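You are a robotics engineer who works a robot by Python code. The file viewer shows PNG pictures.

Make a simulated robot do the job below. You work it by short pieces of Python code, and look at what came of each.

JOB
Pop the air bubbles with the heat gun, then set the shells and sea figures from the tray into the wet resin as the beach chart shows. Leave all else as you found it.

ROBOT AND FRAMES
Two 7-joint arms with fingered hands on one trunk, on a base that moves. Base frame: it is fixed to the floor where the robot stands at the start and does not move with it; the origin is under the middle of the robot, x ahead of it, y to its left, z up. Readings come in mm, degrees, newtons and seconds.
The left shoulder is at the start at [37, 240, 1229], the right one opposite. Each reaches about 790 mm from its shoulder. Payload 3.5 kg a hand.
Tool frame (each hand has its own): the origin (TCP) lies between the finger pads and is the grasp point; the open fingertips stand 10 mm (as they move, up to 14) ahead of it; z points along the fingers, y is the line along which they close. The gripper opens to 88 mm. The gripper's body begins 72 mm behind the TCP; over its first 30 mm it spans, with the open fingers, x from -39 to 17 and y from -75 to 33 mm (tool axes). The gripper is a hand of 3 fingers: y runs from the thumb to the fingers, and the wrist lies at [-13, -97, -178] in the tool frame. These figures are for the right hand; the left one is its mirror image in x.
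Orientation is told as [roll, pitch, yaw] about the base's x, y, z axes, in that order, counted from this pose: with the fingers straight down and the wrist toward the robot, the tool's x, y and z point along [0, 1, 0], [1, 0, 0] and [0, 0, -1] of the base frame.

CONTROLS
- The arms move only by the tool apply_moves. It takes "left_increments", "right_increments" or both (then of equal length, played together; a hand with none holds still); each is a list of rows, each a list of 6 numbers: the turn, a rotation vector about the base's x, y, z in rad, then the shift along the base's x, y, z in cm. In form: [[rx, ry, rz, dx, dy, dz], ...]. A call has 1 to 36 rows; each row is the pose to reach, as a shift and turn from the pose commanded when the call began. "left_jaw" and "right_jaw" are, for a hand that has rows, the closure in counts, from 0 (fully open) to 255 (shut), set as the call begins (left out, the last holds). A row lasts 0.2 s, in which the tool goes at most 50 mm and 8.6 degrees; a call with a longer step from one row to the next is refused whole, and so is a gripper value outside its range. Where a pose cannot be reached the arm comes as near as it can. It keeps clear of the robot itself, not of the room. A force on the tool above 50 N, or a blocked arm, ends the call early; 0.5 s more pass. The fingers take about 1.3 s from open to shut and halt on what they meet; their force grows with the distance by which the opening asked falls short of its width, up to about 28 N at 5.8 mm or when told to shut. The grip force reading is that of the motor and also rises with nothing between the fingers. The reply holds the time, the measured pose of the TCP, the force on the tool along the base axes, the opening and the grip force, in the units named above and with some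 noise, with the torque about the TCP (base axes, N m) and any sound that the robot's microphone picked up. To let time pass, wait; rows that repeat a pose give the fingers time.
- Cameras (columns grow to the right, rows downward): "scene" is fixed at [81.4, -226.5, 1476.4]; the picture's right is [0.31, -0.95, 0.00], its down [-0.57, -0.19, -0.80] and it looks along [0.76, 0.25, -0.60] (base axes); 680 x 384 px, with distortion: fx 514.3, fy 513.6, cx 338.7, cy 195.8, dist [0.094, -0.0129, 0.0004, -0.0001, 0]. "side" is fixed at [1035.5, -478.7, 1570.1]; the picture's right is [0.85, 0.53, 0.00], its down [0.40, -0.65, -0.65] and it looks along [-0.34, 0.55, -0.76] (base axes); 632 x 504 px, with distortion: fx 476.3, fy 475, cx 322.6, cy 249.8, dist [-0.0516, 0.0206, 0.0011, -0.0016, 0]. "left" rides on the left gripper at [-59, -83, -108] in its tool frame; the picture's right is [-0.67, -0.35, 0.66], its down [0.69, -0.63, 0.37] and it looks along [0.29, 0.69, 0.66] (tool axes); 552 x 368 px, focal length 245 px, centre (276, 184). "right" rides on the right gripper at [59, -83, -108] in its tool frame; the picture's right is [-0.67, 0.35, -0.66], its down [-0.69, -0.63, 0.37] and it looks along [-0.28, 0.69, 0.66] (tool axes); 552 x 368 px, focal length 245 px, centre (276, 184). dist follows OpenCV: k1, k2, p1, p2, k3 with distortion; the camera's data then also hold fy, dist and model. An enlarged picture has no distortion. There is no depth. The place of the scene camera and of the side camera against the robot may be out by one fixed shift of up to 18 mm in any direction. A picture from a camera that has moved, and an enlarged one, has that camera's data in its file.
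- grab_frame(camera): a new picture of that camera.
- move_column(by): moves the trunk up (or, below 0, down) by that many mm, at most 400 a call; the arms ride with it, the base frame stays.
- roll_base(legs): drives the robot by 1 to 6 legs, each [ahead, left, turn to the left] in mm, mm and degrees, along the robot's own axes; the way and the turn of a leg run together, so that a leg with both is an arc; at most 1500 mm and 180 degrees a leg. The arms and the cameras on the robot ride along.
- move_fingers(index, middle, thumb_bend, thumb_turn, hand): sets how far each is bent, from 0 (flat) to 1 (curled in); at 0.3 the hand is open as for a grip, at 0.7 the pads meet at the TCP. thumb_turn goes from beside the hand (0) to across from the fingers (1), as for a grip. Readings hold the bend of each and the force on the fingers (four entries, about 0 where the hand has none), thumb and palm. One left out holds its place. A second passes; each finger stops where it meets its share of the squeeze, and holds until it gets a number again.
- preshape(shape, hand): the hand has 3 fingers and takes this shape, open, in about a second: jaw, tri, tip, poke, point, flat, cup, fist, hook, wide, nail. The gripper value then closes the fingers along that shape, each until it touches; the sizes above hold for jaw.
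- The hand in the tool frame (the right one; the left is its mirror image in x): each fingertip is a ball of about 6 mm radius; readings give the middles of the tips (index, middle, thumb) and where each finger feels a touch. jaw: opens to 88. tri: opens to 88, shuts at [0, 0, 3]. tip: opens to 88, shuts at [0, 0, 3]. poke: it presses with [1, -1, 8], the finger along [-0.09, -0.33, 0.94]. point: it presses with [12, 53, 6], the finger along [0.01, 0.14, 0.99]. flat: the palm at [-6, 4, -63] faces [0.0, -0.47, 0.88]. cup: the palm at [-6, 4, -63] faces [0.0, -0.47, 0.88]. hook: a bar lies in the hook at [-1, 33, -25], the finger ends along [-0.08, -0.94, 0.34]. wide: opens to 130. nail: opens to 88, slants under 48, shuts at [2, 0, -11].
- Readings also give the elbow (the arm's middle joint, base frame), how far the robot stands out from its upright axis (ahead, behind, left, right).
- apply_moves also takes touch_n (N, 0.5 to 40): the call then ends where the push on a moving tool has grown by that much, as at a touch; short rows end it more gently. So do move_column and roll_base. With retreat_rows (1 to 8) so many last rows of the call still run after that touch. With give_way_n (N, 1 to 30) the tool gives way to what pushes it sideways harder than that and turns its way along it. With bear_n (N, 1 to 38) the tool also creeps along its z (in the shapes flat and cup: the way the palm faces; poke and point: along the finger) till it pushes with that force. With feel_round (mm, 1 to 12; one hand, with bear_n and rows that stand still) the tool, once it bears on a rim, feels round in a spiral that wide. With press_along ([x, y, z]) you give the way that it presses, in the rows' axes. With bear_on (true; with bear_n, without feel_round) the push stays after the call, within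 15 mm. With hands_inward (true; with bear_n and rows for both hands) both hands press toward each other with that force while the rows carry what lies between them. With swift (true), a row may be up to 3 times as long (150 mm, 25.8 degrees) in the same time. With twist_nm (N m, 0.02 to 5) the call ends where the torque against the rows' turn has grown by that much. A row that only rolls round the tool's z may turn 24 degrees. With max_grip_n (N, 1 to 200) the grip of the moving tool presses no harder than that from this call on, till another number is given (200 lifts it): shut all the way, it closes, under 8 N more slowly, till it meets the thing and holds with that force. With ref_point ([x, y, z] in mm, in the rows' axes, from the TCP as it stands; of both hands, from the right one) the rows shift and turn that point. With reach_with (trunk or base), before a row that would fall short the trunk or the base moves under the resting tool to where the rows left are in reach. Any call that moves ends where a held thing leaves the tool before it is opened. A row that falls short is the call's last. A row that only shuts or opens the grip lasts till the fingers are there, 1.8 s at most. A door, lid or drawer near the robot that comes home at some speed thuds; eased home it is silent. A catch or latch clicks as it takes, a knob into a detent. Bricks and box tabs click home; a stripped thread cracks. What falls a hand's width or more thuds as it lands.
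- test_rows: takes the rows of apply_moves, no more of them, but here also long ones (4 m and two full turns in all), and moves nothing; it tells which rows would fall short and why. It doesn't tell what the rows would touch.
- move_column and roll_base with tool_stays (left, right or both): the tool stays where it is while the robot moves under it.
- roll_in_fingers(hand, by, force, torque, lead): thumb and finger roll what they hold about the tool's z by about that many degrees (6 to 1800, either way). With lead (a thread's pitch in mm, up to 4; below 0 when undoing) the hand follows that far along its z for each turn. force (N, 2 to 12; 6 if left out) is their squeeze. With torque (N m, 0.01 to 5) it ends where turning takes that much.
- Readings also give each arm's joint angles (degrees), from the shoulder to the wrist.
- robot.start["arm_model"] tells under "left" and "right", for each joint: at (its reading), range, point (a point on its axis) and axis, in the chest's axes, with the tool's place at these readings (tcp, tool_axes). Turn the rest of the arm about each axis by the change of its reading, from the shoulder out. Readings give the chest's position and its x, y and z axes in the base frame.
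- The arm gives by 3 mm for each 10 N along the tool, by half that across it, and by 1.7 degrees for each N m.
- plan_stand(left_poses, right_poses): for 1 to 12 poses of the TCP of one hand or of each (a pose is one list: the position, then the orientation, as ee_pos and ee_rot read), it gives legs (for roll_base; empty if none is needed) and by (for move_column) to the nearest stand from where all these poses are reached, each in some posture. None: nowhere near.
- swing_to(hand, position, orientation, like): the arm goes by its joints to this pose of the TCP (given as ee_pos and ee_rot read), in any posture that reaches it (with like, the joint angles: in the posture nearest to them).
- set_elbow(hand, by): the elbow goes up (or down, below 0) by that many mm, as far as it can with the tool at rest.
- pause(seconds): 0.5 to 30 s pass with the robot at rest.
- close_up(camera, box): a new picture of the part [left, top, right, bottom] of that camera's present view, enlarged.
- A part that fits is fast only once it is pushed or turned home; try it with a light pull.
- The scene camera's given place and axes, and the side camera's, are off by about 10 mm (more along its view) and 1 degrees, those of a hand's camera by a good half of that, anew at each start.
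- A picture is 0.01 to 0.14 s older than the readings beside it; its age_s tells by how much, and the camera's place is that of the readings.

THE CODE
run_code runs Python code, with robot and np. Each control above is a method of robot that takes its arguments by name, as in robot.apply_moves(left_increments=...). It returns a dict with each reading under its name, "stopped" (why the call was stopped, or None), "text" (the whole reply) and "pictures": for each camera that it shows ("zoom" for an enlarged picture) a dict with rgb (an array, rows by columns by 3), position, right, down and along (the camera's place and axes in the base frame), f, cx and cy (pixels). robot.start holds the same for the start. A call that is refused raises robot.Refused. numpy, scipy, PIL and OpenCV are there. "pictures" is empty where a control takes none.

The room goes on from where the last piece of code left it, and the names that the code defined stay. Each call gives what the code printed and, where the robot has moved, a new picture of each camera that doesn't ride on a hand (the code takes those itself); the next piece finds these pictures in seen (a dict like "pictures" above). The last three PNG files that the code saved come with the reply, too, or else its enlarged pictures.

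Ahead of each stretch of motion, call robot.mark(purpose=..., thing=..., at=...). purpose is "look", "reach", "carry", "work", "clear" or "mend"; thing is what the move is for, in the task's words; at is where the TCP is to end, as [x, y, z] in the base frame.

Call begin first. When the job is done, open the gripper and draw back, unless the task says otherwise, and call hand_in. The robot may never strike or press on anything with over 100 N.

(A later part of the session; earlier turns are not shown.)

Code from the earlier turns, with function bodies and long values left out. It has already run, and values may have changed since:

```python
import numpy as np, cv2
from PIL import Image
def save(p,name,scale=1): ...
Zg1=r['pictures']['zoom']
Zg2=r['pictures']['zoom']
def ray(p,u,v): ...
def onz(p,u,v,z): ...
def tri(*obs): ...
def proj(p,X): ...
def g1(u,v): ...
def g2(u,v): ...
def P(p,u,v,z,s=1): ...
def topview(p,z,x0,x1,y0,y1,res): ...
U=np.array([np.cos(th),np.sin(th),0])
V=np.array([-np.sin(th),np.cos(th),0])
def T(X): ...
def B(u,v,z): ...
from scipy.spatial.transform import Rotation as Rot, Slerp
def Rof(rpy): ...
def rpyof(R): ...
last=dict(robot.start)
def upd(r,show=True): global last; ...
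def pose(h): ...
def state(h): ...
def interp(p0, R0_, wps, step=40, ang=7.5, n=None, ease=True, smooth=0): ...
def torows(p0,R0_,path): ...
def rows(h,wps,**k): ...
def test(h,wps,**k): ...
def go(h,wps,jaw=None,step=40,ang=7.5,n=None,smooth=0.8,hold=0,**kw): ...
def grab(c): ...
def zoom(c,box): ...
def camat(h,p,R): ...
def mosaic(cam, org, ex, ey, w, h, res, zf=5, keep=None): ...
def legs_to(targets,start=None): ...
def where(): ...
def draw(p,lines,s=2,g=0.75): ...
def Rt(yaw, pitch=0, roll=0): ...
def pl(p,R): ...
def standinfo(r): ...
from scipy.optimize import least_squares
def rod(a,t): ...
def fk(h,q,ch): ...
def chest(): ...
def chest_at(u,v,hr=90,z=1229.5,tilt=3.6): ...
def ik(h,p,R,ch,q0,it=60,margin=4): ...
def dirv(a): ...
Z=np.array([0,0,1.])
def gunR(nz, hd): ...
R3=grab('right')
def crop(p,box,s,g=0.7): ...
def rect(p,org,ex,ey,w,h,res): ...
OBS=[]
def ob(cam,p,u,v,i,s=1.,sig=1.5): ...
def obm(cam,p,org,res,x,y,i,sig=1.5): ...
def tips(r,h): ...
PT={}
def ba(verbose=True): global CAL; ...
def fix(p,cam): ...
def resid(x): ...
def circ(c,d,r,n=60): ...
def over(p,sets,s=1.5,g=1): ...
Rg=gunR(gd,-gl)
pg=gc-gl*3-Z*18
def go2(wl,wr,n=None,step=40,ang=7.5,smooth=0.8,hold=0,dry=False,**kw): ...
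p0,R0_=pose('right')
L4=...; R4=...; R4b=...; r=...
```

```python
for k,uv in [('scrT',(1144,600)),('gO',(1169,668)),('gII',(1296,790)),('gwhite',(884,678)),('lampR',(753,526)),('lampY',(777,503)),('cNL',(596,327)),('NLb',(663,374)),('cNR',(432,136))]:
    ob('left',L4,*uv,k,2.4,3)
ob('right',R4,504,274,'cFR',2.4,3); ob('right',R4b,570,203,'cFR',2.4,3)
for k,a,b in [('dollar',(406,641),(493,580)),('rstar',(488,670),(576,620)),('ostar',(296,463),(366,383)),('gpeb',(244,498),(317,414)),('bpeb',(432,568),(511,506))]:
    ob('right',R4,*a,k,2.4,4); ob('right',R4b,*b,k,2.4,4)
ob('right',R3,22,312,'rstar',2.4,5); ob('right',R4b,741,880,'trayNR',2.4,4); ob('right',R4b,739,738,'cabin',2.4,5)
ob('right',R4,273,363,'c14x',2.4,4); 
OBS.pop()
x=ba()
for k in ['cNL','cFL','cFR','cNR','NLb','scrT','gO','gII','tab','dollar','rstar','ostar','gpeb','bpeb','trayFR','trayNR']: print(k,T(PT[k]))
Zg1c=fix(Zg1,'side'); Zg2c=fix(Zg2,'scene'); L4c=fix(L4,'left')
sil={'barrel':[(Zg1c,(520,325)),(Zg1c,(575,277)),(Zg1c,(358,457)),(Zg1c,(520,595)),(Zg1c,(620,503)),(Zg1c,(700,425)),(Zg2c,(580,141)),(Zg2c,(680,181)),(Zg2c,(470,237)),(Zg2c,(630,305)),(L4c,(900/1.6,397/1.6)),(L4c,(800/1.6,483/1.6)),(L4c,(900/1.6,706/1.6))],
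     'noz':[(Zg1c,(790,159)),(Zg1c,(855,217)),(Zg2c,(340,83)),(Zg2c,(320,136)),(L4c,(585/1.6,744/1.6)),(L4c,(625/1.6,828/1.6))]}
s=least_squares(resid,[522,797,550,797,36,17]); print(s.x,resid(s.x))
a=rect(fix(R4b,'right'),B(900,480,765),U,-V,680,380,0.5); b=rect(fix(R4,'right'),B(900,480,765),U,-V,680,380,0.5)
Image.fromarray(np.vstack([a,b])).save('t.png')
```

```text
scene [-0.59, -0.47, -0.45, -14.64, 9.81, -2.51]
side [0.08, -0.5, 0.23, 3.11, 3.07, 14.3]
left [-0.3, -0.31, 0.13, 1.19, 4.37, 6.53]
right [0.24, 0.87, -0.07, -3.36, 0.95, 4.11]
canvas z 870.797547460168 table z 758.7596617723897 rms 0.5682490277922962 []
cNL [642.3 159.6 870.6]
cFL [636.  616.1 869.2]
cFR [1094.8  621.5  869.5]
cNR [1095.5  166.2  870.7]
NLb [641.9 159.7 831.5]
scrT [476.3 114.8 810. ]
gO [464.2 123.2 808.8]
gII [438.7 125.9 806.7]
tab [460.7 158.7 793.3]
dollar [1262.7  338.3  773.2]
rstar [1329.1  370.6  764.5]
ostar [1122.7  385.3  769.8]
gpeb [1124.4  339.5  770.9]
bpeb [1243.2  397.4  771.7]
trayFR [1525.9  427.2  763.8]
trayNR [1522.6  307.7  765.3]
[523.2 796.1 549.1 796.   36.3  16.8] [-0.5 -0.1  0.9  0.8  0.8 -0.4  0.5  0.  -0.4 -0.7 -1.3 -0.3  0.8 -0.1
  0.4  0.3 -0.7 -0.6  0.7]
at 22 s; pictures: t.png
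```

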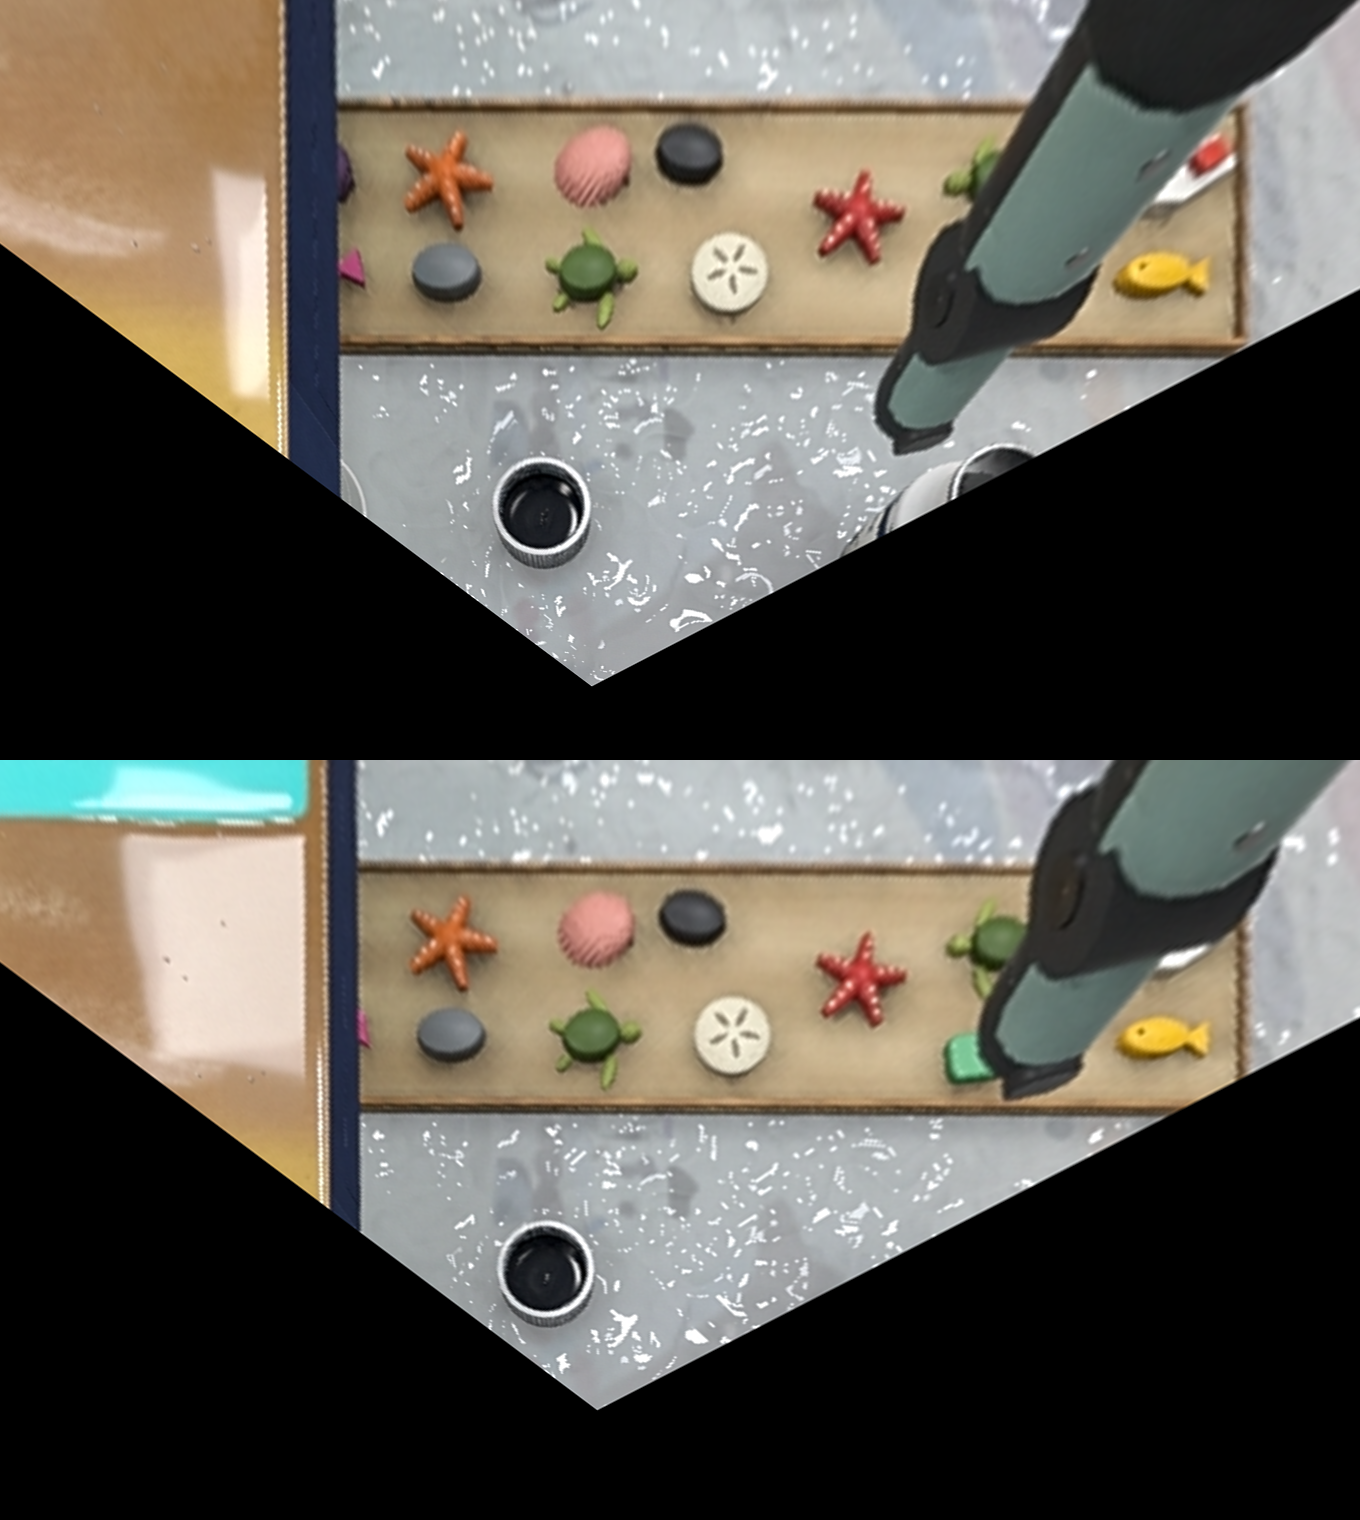

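```python
ga=B(s.x[0],60,796); gb=B(s.x[2],300,796); gd=(gb-ga)/np.linalg.norm(gb-ga); gl=np.cross(gd,Z); Rg=gunR(gd,-gl); gc=ga+gd*116; pg=gc-gl*3-Z*18
robot.mark(purpose='reach',thing='heat gun',at=[float(x) for x in pg])
go('left',[(pg,Rg)],step=25)
if last['stopped'] is None and abs(last['left_wrist_force'][2])<6:
    r=upd(robot.apply_moves(left_increments=[[0]*6],left_jaw=255)); print(r['text'])
L5=grab('left'); save(L5,'l.png',2.4); save(zoom('side',[250,280,450,440]),'a.png',1.6); save(zoom('scene',[360,130,520,270]),'b.png',1.6)
```

```text
t 23.5 stopped None
left {'ee_pos': [886.2, -136.0, 779.4], 'ee_rot': [-0.2, -0.2, -15.8], 'wrist_force': [0.0, -0.1, 7.3], 'torque': [-0.04, -0.05, 0.0], 'width': 86.0, 'grasp_force': 0.1, 'joint angles': [26.3, 64.2, -15.2, 70.7, 139.1, -111.0, -65.2], 'elbow': [790.1, -383.2, 1000.9]}
at 23 s; pictures: scene, side, l.png, a.png, b.png
```

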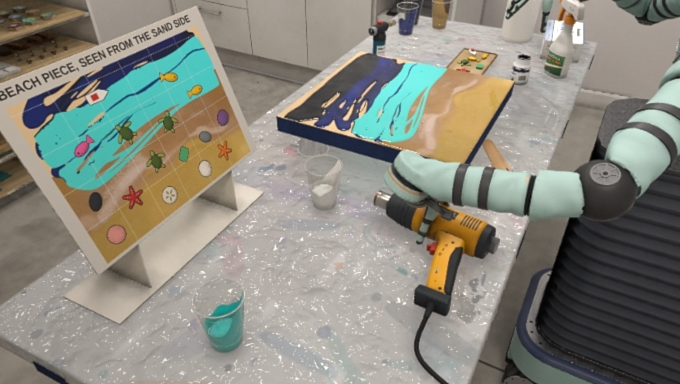

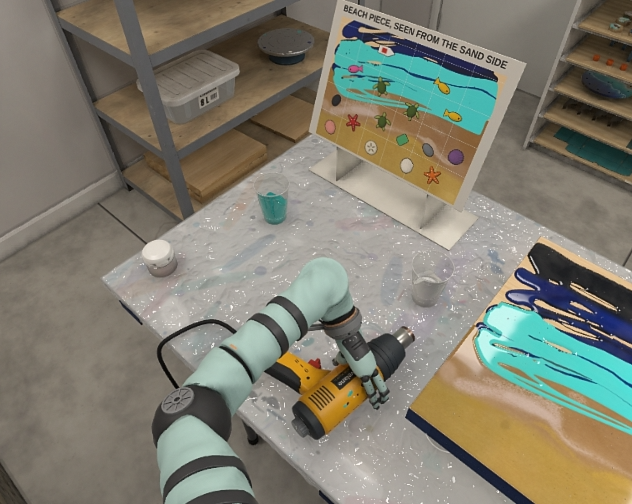

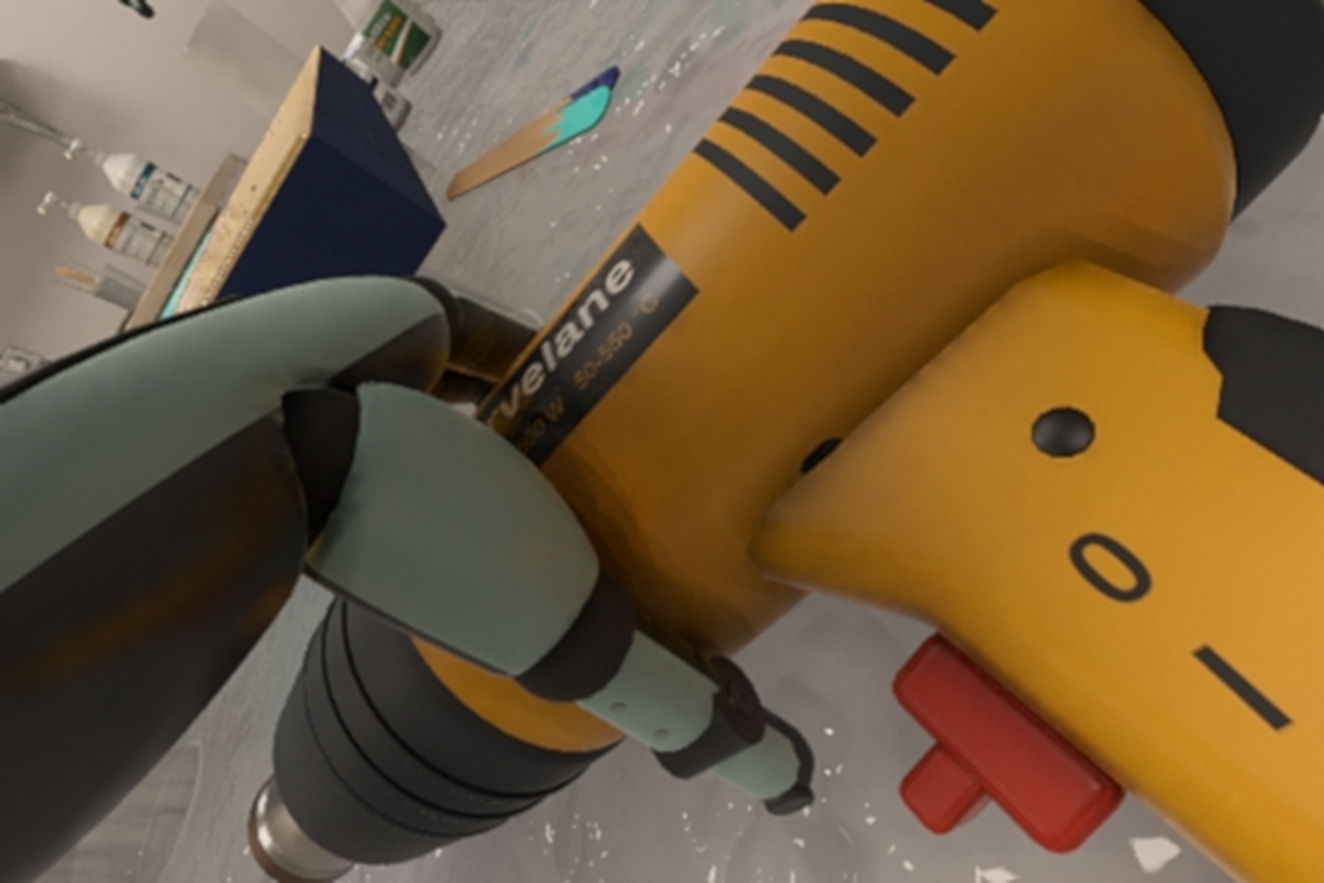

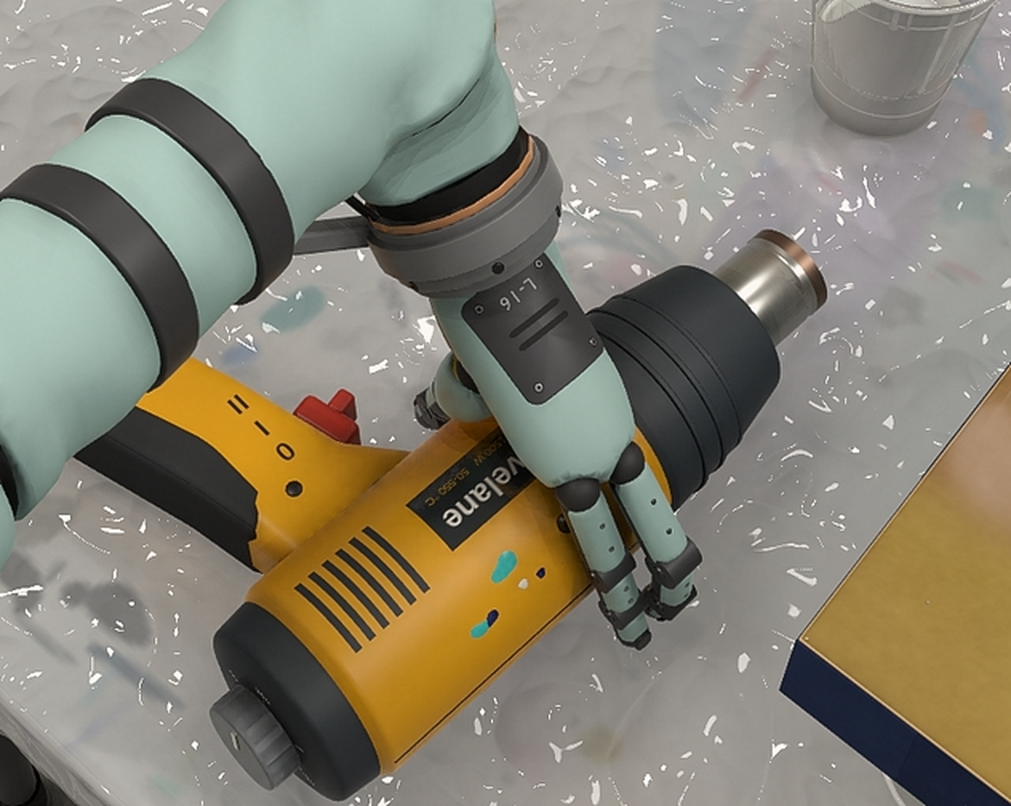

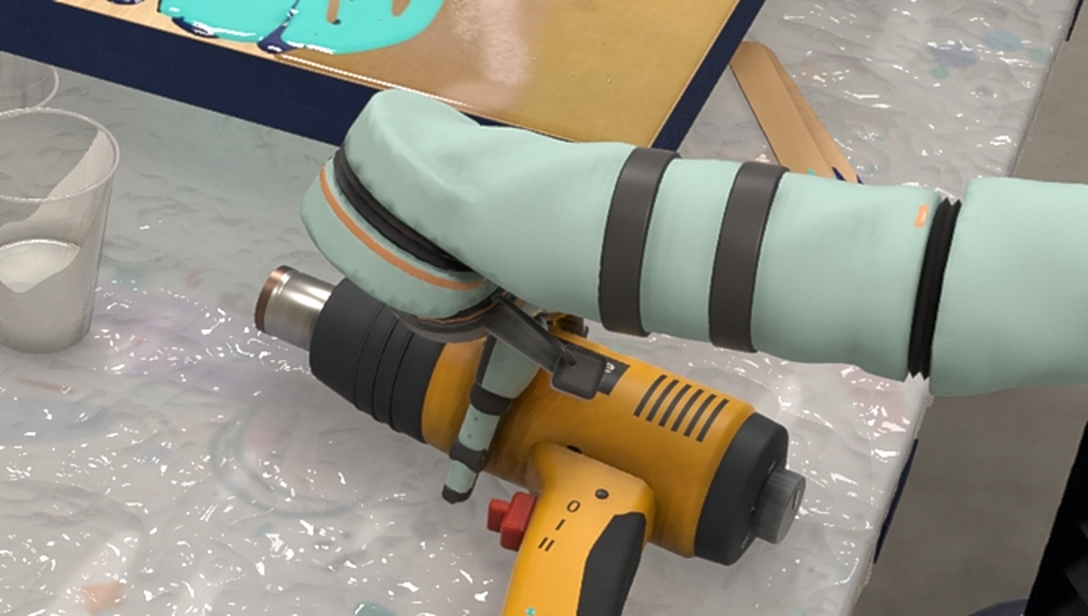

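```python
print(last['text'][:900])
r=upd(robot.apply_moves(left_increments=[[0]*6],left_jaw=255)); print(r['text'][:900])
L6=grab('left'); save(L6,'l.png',2.4)
```

```text
t: 23.5
left_ee_pos: [886.2, -136.0, 779.4]
left_ee_rot: [-0.2, -0.2, -15.8]
left_wrist_force: [0.0, -0.1, 7.3]
left_torque: [-0.04, -0.05, 0.0]
left_width: 86.0
left_grasp_force: 0.1
left_shape: jaw
left_bend: [0.29, 0.3, 0.28, 0.97]
left_finger forces: [4.7, 0.0, 0.0, 0.0, 3.8, 0.0]
left_fingertips: [[-4.9, 51.6, 0.9], [9.2, 49.8, 3.0], [0.9, -51.4, 1.0]]
left_touch: [[-7.3, 33.6, -32.2], -, [-2.4, -34.1, -30.9]]
left_joint angles: [26.3, 64.2, -15.2, 70.7, 139.1, -111.0, -65.2]
left_elbow: [790.1, -383.2, 1000.9]
right_ee_pos: [1587.4, -236.2, 975.0]
right_ee_rot: [0.1, -14.8, 85.2]
right_wrist_force: [1.0, -0.2, -0.4]
right_torque: [-0.02, -0.01, -0.01]
right_width: 87.7
right_grasp_force: 0.1
right_shape: jaw
right_bend: [0.3, 0.3, 0.3, 0.97]
right_finger forces: [0.0, 0.0, 0.1, 0.0, 0.1, 0.1]
right_fingertips: [[5.0, 48.8, 1.9], [-8.9, 50.1, 2.9], [0.5, -49.9, 1.2]]
right_joint ang
t 24.2 stopped None
t: 24.2
left_ee_pos: [887.4, -136.8, 780.9]
left_ee_rot: [0.0, -0.4, -15.9]
left_wrist_force: [3.9, -1.5, 7.4]
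left_mean force: [2.89, -1.03, 7.52]
left_torque: [-0.04, -0.07, 0.06]
left_width: 83.8
left_grasp_force: 0.2
left_shape: jaw
left_bend: [0.28, 0.38, 0.29, 0.97]
left_finger forces: [10.7, 0.0, 0.0, 0.0, 5.5, 0.0]
left_fingertips: [[-5.0, 51.3, 0.7], [8.5, 41.2, 3.6], [-0.5, -52.0, -0.3]]
left_touch: [[-6.5, 34.1, -29.8], -, [-2.3, -34.8, -30.8]]
left_joint angles: [26.2, 64.2, -15.2, 70.9, 139.1, -110.8, -65.1]
left_elbow: [790.6, -384.1, 1000.4]
right_ee_pos: [1587.6, -236.1, 975.0]
right_ee_rot: [0.1, -14.8, 85.2]
right_wrist_force: [0.4, -0.4, 0.0]
right_mean force: [-0.32, 0.13, -0.2]
right_torque: [0.01, 0.02, -0.03]
right_width: 87.7
right_grasp_force: 0.0
right_shape: jaw
right_bend: [0.3, 0.3, 0.3, 0.97]
right_finger forces: [0.0, 0.0, 0.0, 0.1, 0.0, 0.1]
right_fingerti
at 24 s; pictures: scene, side, l.png
```

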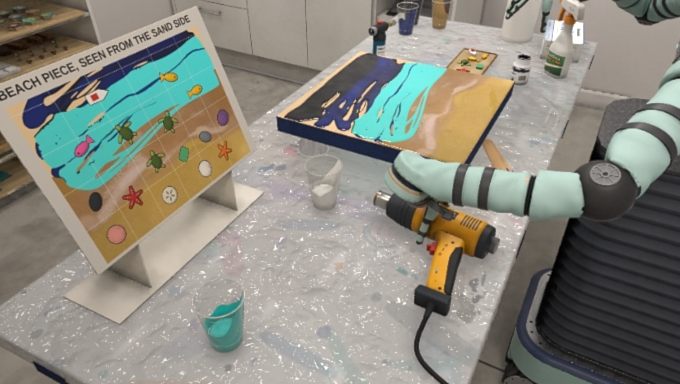

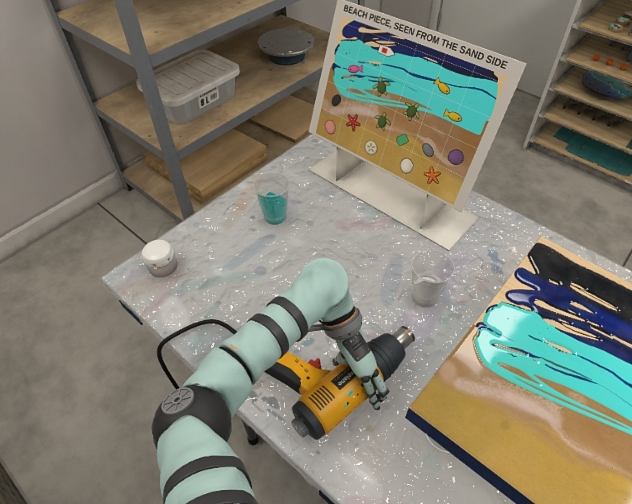

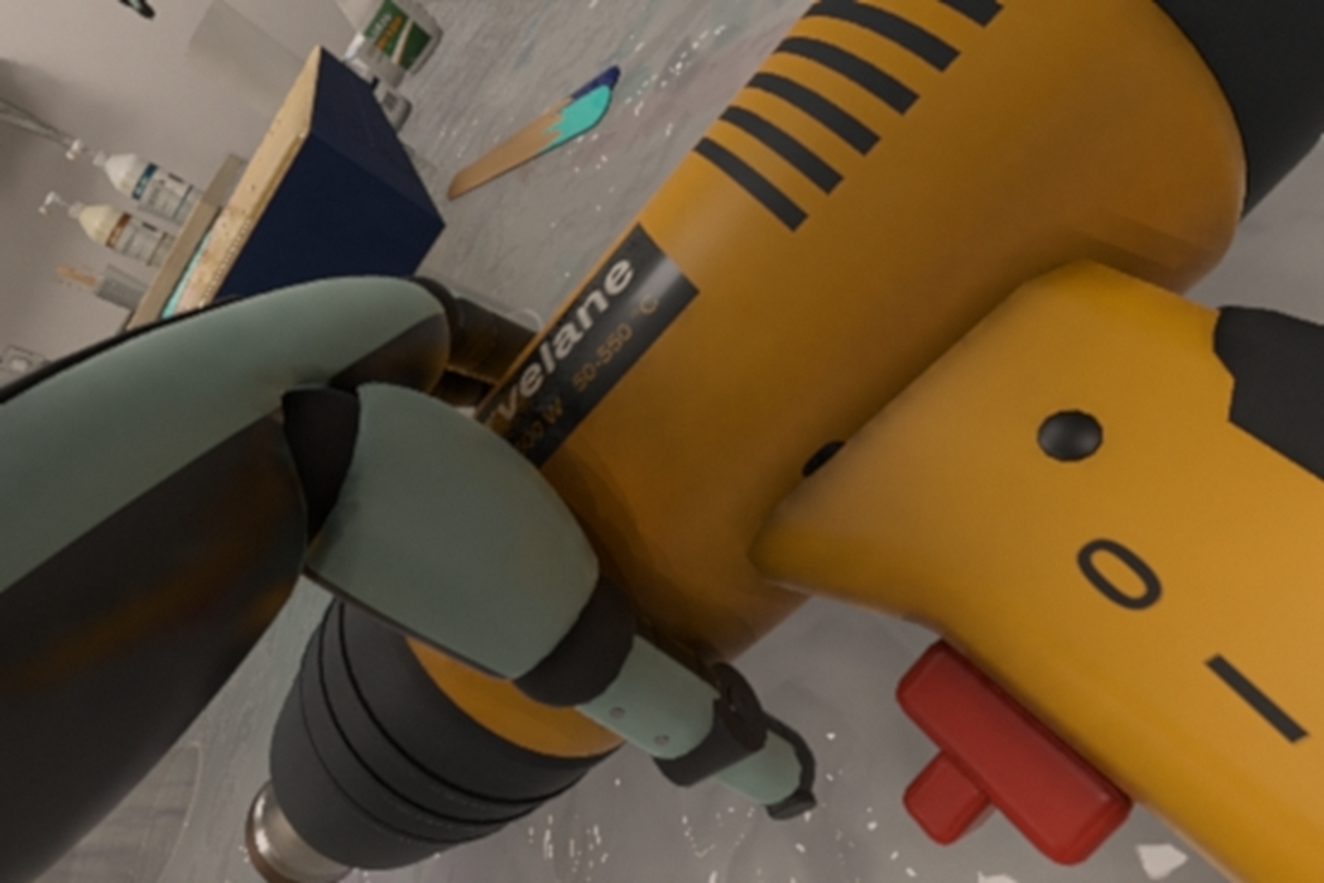

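```python
def hand(h): print({k:last.get(h+'_'+k) for k in ['ee_pos','wrist_force','mean force','torque','width','grasp_force','bend','finger forces','fingertips','touch']})
r=upd(robot.pause(seconds=0.6)); hand('left')
L6=grab('left'); save(L6,'l.png',2)
```

```text
t 24.8 stopped None
{'ee_pos': [887.6, -136.8, 780.7], 'wrist_force': [4.6, -1.4, 7.3], 'mean force': [4.01, -1.76, 6.87], 'torque': [-0.07, -0.07, 0.03], 'width': 75.3, 'grasp_force': 15.0, 'bend': [0.28, 0.44, 0.34, 0.97], 'finger forces': [8.9, 1.4, 0.0, 0.1, 4.4, 0.1], 'fingertips': [[-5.0, 51.3, 0.7], [9.4, 35.3, 2.7], [0.7, -52.4, 1.7]], 'touch': [[-7.2, 33.0, -30.0], [9.0, 30.6, 1.1], [-2.3, -36.6, -30.0]]}
at 25 s; pictures: scene, side, l.png
```

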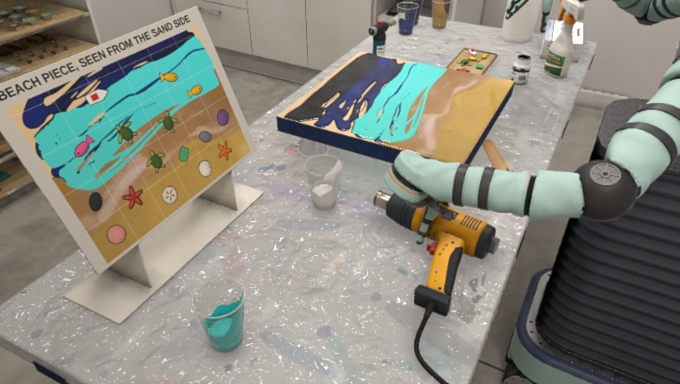

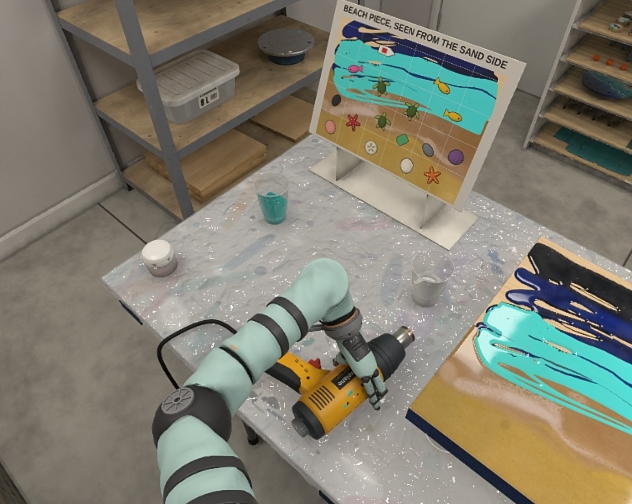

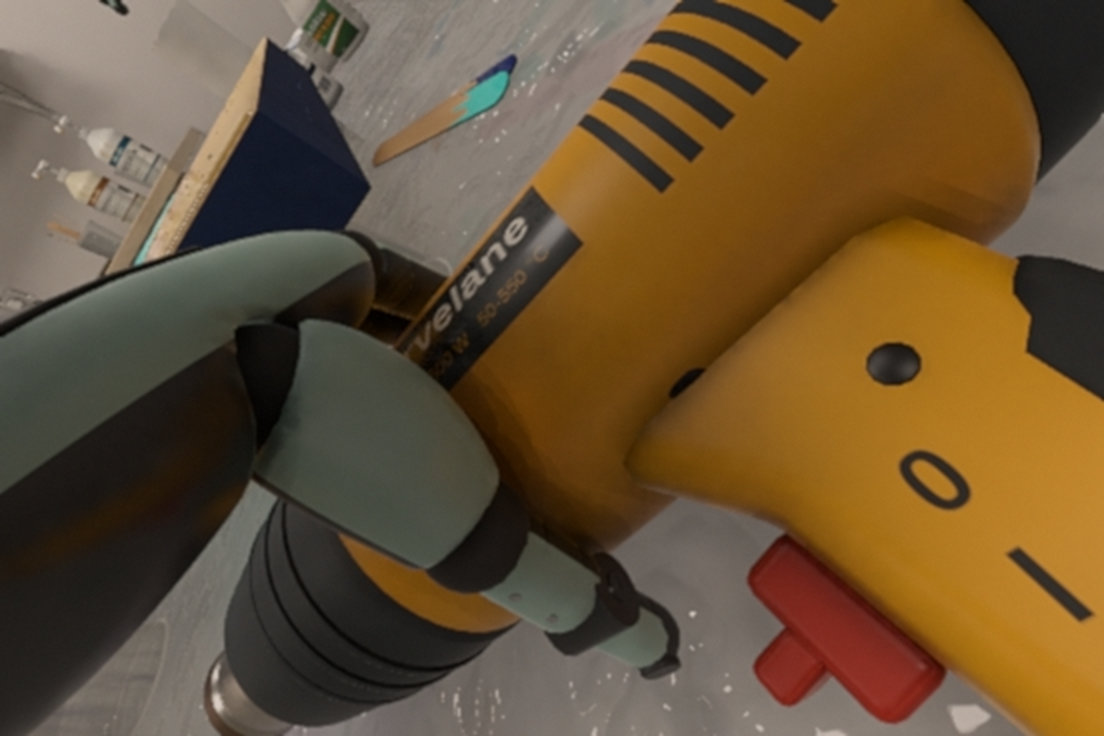

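```python
robot.mark(purpose='carry',thing='heat gun',at=[float(x) for x in pg+Z*15])
r=upd(robot.apply_moves(left_increments=[[0,0,0,0,0,z] for z in (0.2,0.5,0.9,1.3,1.6,1.6)])); hand('left')
L7=grab('left'); save(L7,'l.png',2); save(zoom('scene',[360,130,520,330]),'b.png',1.6)
```

```text
t 26.3 stopped None
{'ee_pos': [884.5, -135.1, 790.4], 'wrist_force': [0.2, 0.5, -6.3], 'mean force': [4.01, -1.76, 6.87], 'torque': [0.09, -0.08, 0.17], 'width': 70.2, 'grasp_force': 28.2, 'bend': [0.34, 0.44, 0.36, 0.98], 'finger forces': [32.0, 12.0, 0.0, 0.0, 41.5, 0.1], 'fingertips': [[-4.8, 45.1, 4.0], [10.0, 35.0, 3.3], [-0.5, -40.9, 2.8]], 'touch': [[-7.5, 34.1, -30.0], [10.4, 32.0, 2.4], [-0.6, -36.2, -22.7]]}
at 26 s; pictures: scene, side, l.png, b.png
```

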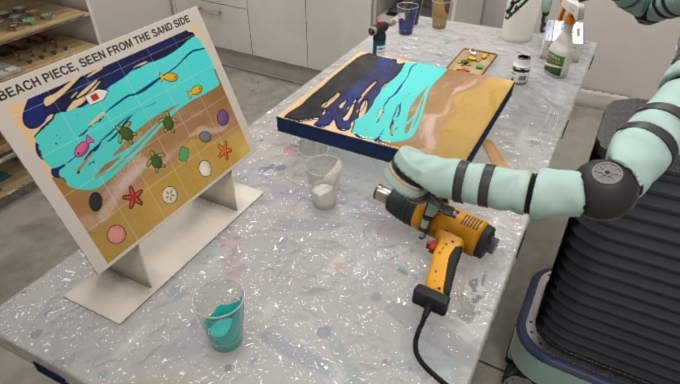

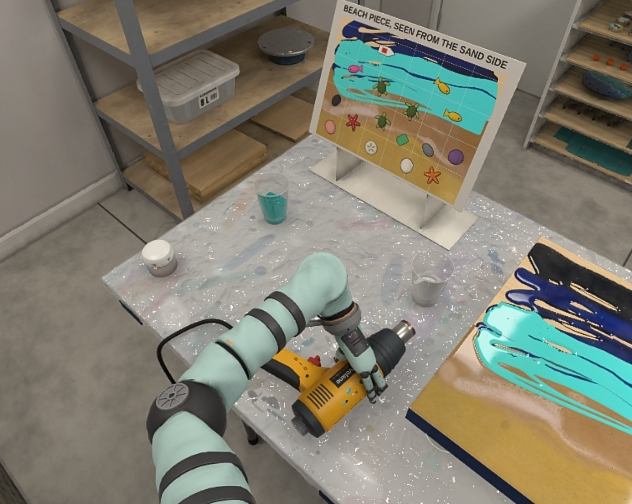

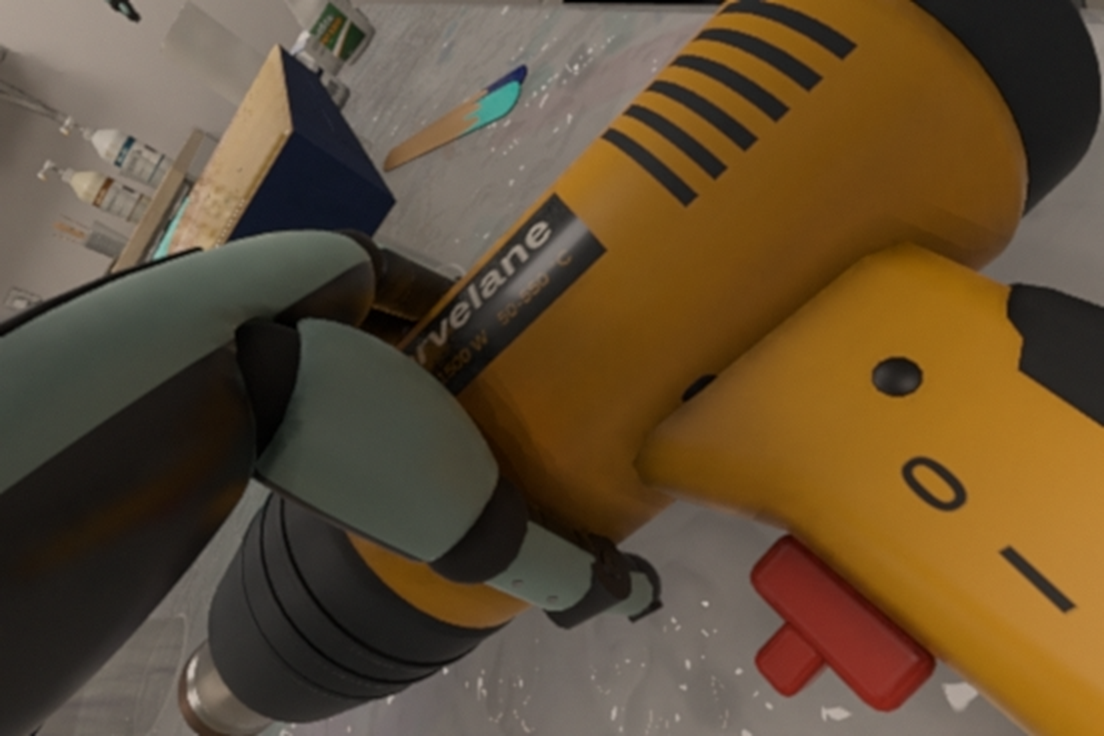

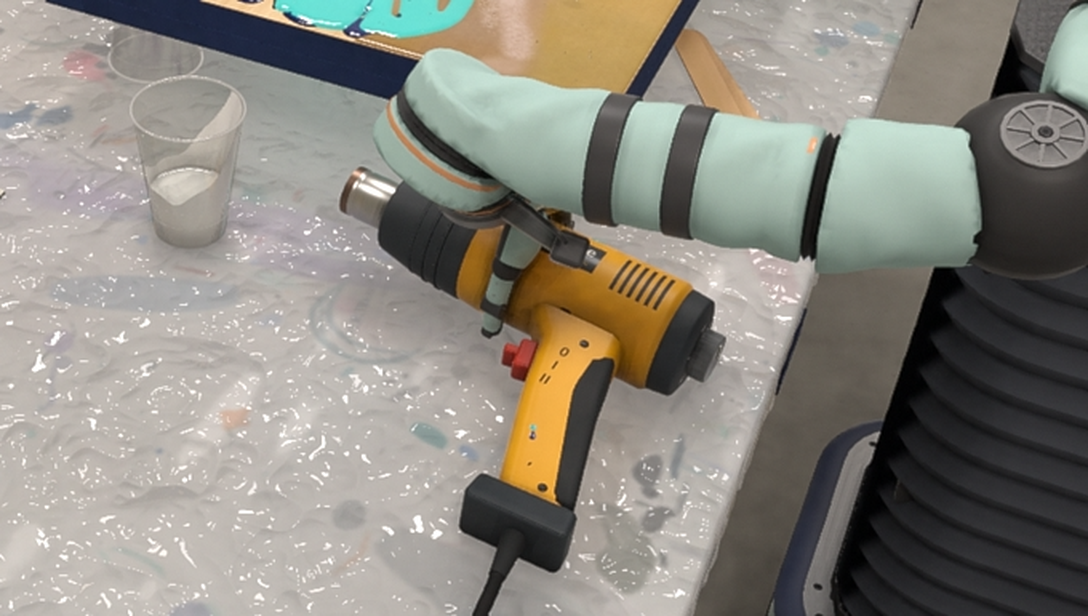

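```python
robot.mark(purpose='carry',thing='heat gun',at=[float(x) for x in pg+Z*130])
r=upd(robot.apply_moves(left_increments=[[0,0,0,0,0,z] for z in (0.6,1.8,3.6,5.6,7.6,9.6,11,11.6)])); hand('left'); print(r['text'][-300:])
L8=grab('left'); save(L8,'l.png',2); save(zoom('scene',[330,110,560,384]),'b.png',1.6)
```

```text
t 28.3 stopped None
{'ee_pos': [885.8, -135.7, 909.4], 'wrist_force': [-0.4, -0.4, -8.2], 'mean force': [4.01, -1.76, 6.87], 'torque': [0.05, -0.55, 0.27], 'width': 69.0, 'grasp_force': 28.0, 'bend': [0.37, 0.43, 0.37, 0.98], 'finger forces': [24.0, 12.8, 0.0, 0.1, 34.4, 0.0], 'fingertips': [[-4.1, 41.2, 4.0], [10.2, 34.9, 3.6], [0.0, -39.5, 3.0]], 'touch': [[-5.9, 35.8, -16.8], [10.6, 31.9, 2.2], [-1.3, -35.9, -20.4]]}
out the tool's z of: [10.0, -200.0]
trunk travel left (down, up): [-205.0, 250.0]
robot x, y, heading: [1254.2, -630.2, 80.5]
stands out: [509.0, 259.0, 604.0, 569.0]
chest position: [1254.6, -608.8, 1128.3]
chest axes: [[0.1664, 0.9719, -0.1665], [-0.9857, 0.1685, -0.0016], [0.0265, 0.1644, 0.986]]
at 28 s; pictures: scene, side, l.png, b.png
```

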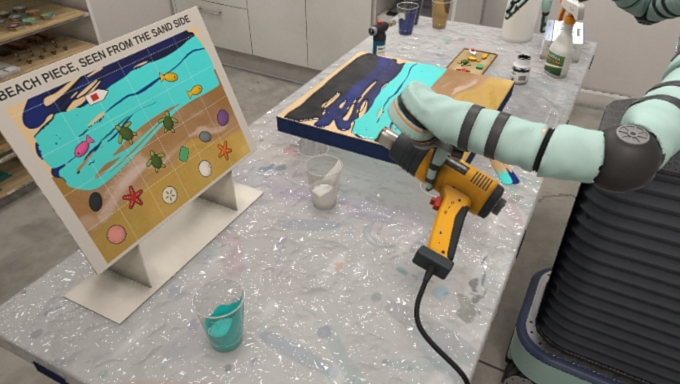

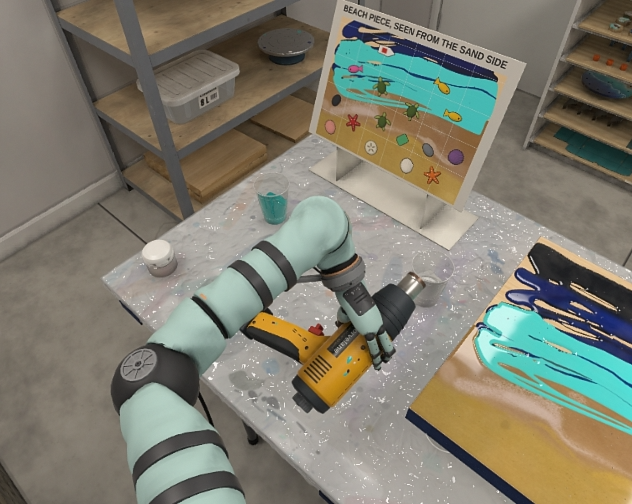

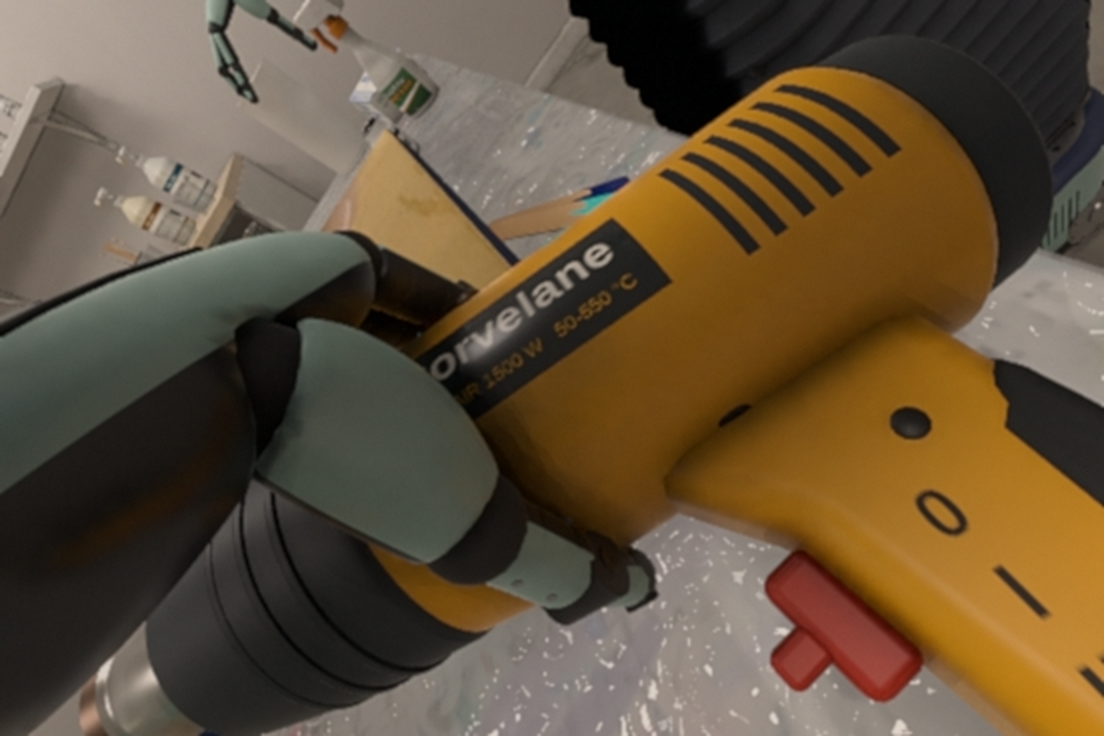

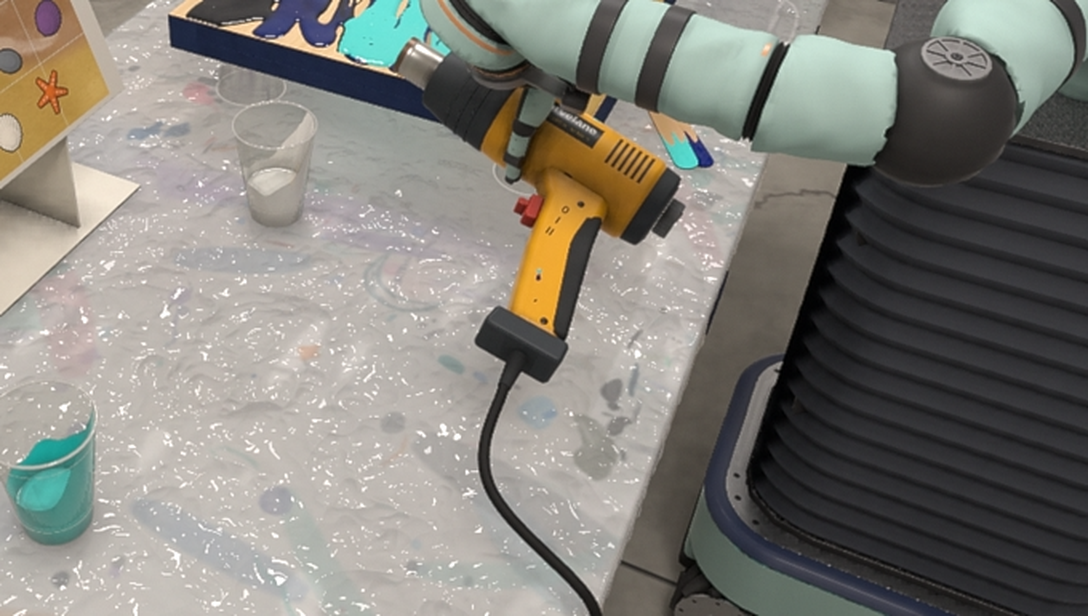

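```python
L5c=fix(L5,'left'); L4c=fix(L4,'left')
def h2(u,v,s): return (u+.5)/s-.5,(v+.5)/s-.5
GP={}
for k,a,b,c in [('scr',(397,365),(1144,600),(1063,431)),('O',(389,331),(1169,668),(1110,568)),('I',(368,311),(1228,724),(1243,688)),('lab1',(536,420),(888,451),(641,226)),('lab2',(498,379),(940,503),(697,290)),('v1a',(463,402),(1001,479),(798,226)),('v1b',(516,455),(922,406),(697,146)),('v6a',(401,453),(1106,396),None),('v6b',(454,509),(1011,331),None),
     ('tabA',(443,276),(1080,793),(941,836)),('tabB',None,(1058,771),(899,790)),('knA',None,(1147,798),(1060,853)),('knB',None,(1048,715),(892,685)),('knC',None,(1171,768),(1124,792)),('knD',None,(1072,690),(937,635))]:
    o=[(L4c,*h2(*b,2.4))]
    if a and k!='tabA': o.append((Zg1c,*h2(*a,1.5)))
    if c: o.append((L5c,*h2(*c,2.4)))
    X,e=tri(*o); GP[k]=np.array([(X-ga)@gd,(X-ga)@gl,-(X-ga)[2]]); print(k,GP[k],e)
# gun frame: x along the barrel from ga, y away from the handle, z down (as it lay)
Rgun0=np.stack([gd,gl,-Z],1); print(np.linalg.det(Rgun0))
def pnp(obs,R,t):
    # obs: list of (picture,u,v,model point)
    def f(x):
        Rr=R@Rot.from_rotvec(x[:3]).as_matrix(); out=[]
        for p,u,v,m in obs:
            o,d=ray(p,u,v); X=Rr@m+t+x[3:]-o; out.append(X-(X@d)*d)
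        return np.concatenate(out)
    s=least_squares(f,np.zeros(6)); return R@Rot.from_rotvec(s.x[:3]).as_matrix(),t+s.x[3:],np.abs(f(s.x)).max()
L8c=fix(L8,'left'); p,R=pose('left')
Rw,tw,e=pnp([(L8c,*h2(*uv,2),GP[k]) for k,uv in [('scr',(911,423)),('O',(941,514)),('I',(1021,591)),('lab1',(611,220)),('lab2',(670,282)),('v1a',(752,249)),('v1b',(662,172)),('v6a',(894,153)),('v6b',(781,88))]],Rgun0,ga+Z*130)
GR=R.T@Rw; Gt=R.T@(tw-p); print('err',e,'gun in tool',np.degrees(Rot.from_matrix(GR).as_rotvec()),Gt,'axis at t=116',GR@[116,0,0]+Gt)
```

```text
scr [ 49.6 -52.6 -13.6] [0.4, 0.7, 0.4]
O [ 56.8 -65.6 -12.3] [0.6, 0.7, 0.5]
I [ 56.8 -78.4 -10.3] [0.6, 0.8, 0.6]
lab1 [ 66.7   6.2 -37.4] [0.4, 0.3, 0.4]
lab2 [ 66.8 -14.8 -36.1] [0.9, 0.6, 0.6]
v1a [ 52.2 -18.1 -33.1] [0.7, 0.8, 0.3]
v1b [ 52.   10.6 -36.6] [0.6, 0.5, 0.3]
v6a [ 22.8 -18.4 -34.6] [0.7, 0.7]
v6b [ 22.8  10.1 -36.7] [0.5, 0.5]
tabA [ 90.9 -75.6  -0.3] [0.4, 0.4]
tabB [ 91.3 -70.2  -3.4] [0.4, 0.4]
knA [ 78.9 -82.2  -7.7] [0.3, 0.3]
knB [ 85.1 -59.6  -1.2] [0.6, 0.6]
knC [ 71.4 -80.   -0.4] [0.6, 0.6]
knD [ 76.7 -57.4   1.2] [0.5, 0.5]
1.0000000000000002
err 0.5898733985640092 gun in tool [-6.  16.8 -1.3] [-108.8    2.9   20.2] axis at t=116 [  2.2  -1.4 -13.2]
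at 28 s; pictures: none, as the robot has not moved
```

```python
Rroll=Rot.from_euler('x',-5.1,degrees=True).as_matrix()   # true gun frame within the as-lying frame
print(Rroll@[0,-100,0])
GPg={k:Rroll.T@v for k,v in GP.items()}
GRg=GR@Rroll; Gtg=Gt.copy()
def gunframe(nz,side):
    x=nz/np.linalg.norm(nz); z=side-x*(side@x); z/=np.linalg.norm(z); return np.stack([x,np.cross(z,x),z],1)
def tool_from_gun(Rw,pt,m):
    # tool pose that puts gun point m at pt, with gun axes Rw
    R=Rw@GRg.T; return pt-R@(GRg@np.array(m,float)+Gtg),R
def gun_now():
    p,R=pose('left'); return R@GRg,p+R@Gtg
def aim(pitch,yaw=0):
    a=np.radians(pitch); f=dirv(90+yaw); return gunframe(f*np.cos(a)-Z*np.sin(a),dirv(yaw))
Rsw=aim(22); psw,Rlsw=tool_from_gun(Rsw,B(880,200,1125),[116,0,0])
tab=B(880,200,1125)+Rsw@np.array([88-116,-73,0]); rake=np.radians(13)
yR=Rsw@np.array([np.sin(rake),np.cos(rake),0]); zR=-Rsw[:,2]; Rrsw=np.stack([np.cross(yR,zR),yR,zR],1)
print(T(psw),T(tab))
p0,R0_=pose('left'); mid=Slerp([0,1],Rot.from_matrix([R0_,Rlsw]))(0.35).as_matrix()
WL=[(B(610,160,1020),mid),(psw,Rlsw)]
WR=[(tab-zR*75,Rrsw)]
go2(WL,WR,dry=True)
for h,(p,R) in (('left',WL[-1]),('right',WR[-1])):
    q,e,a,Ps=ik(h,p,R,chest(),last[h+'_joint angles']); print(q,e,a,T(Ps[3]),T(Ps[5]))
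```

```text
[  0.  -99.6   8.9]
[ 892.   194.1 1126.2] [ 880.   146.7 1067.8]
left hand would fall short: row 2, 3, 4, 5, 6, 7, 8, 9, 10, 11, 12, 13, 14 (row 2: joint 5 at its end (1 is at the shoulder); short by 16.0 mm and 4.0 degrees; another posture of the arm reaches the last pose; with reach_with the robot looks for a place from which the rows are in reach)
right hand would fall short: row 3, 4, 5 (row 3: joint 4 at its end (1 is at the shoulder); short by 13.0 mm and 4.0 degrees; another posture of the arm reaches the last pose; with reach_with the robot looks for a place from which the rows are in reach)
left fingertips at the last pose, as now bent (base frame): [[1251.0, -174.0, 1166.0], [1256.0, -163.0, 1154.0], [1233.0, -192.0, 1090.0]]
right fingertips at the last pose, as now bent (base frame): [[1298.0, -214.0, 1111.0], [1300.0, -202.0, 1103.0], [1290.0, -266.0, 1027.0]]
[ 39.2  12.1   8.4 100.7 148.8 -84.1  -3.8] 0.02991930227845586 0.010423827686524044 [696.   -3.  880.8] [ 710.7  233.  1044.1]
[ 20.1  16.4 -21.8 123.6 115.2 -27.1 -22.5] 0.1786006867934031 0.025742397099309457 [1283.9  -98.7  840.8] [1132.9  101.5  981.1]
at 28 s; pictures: scene, side
```

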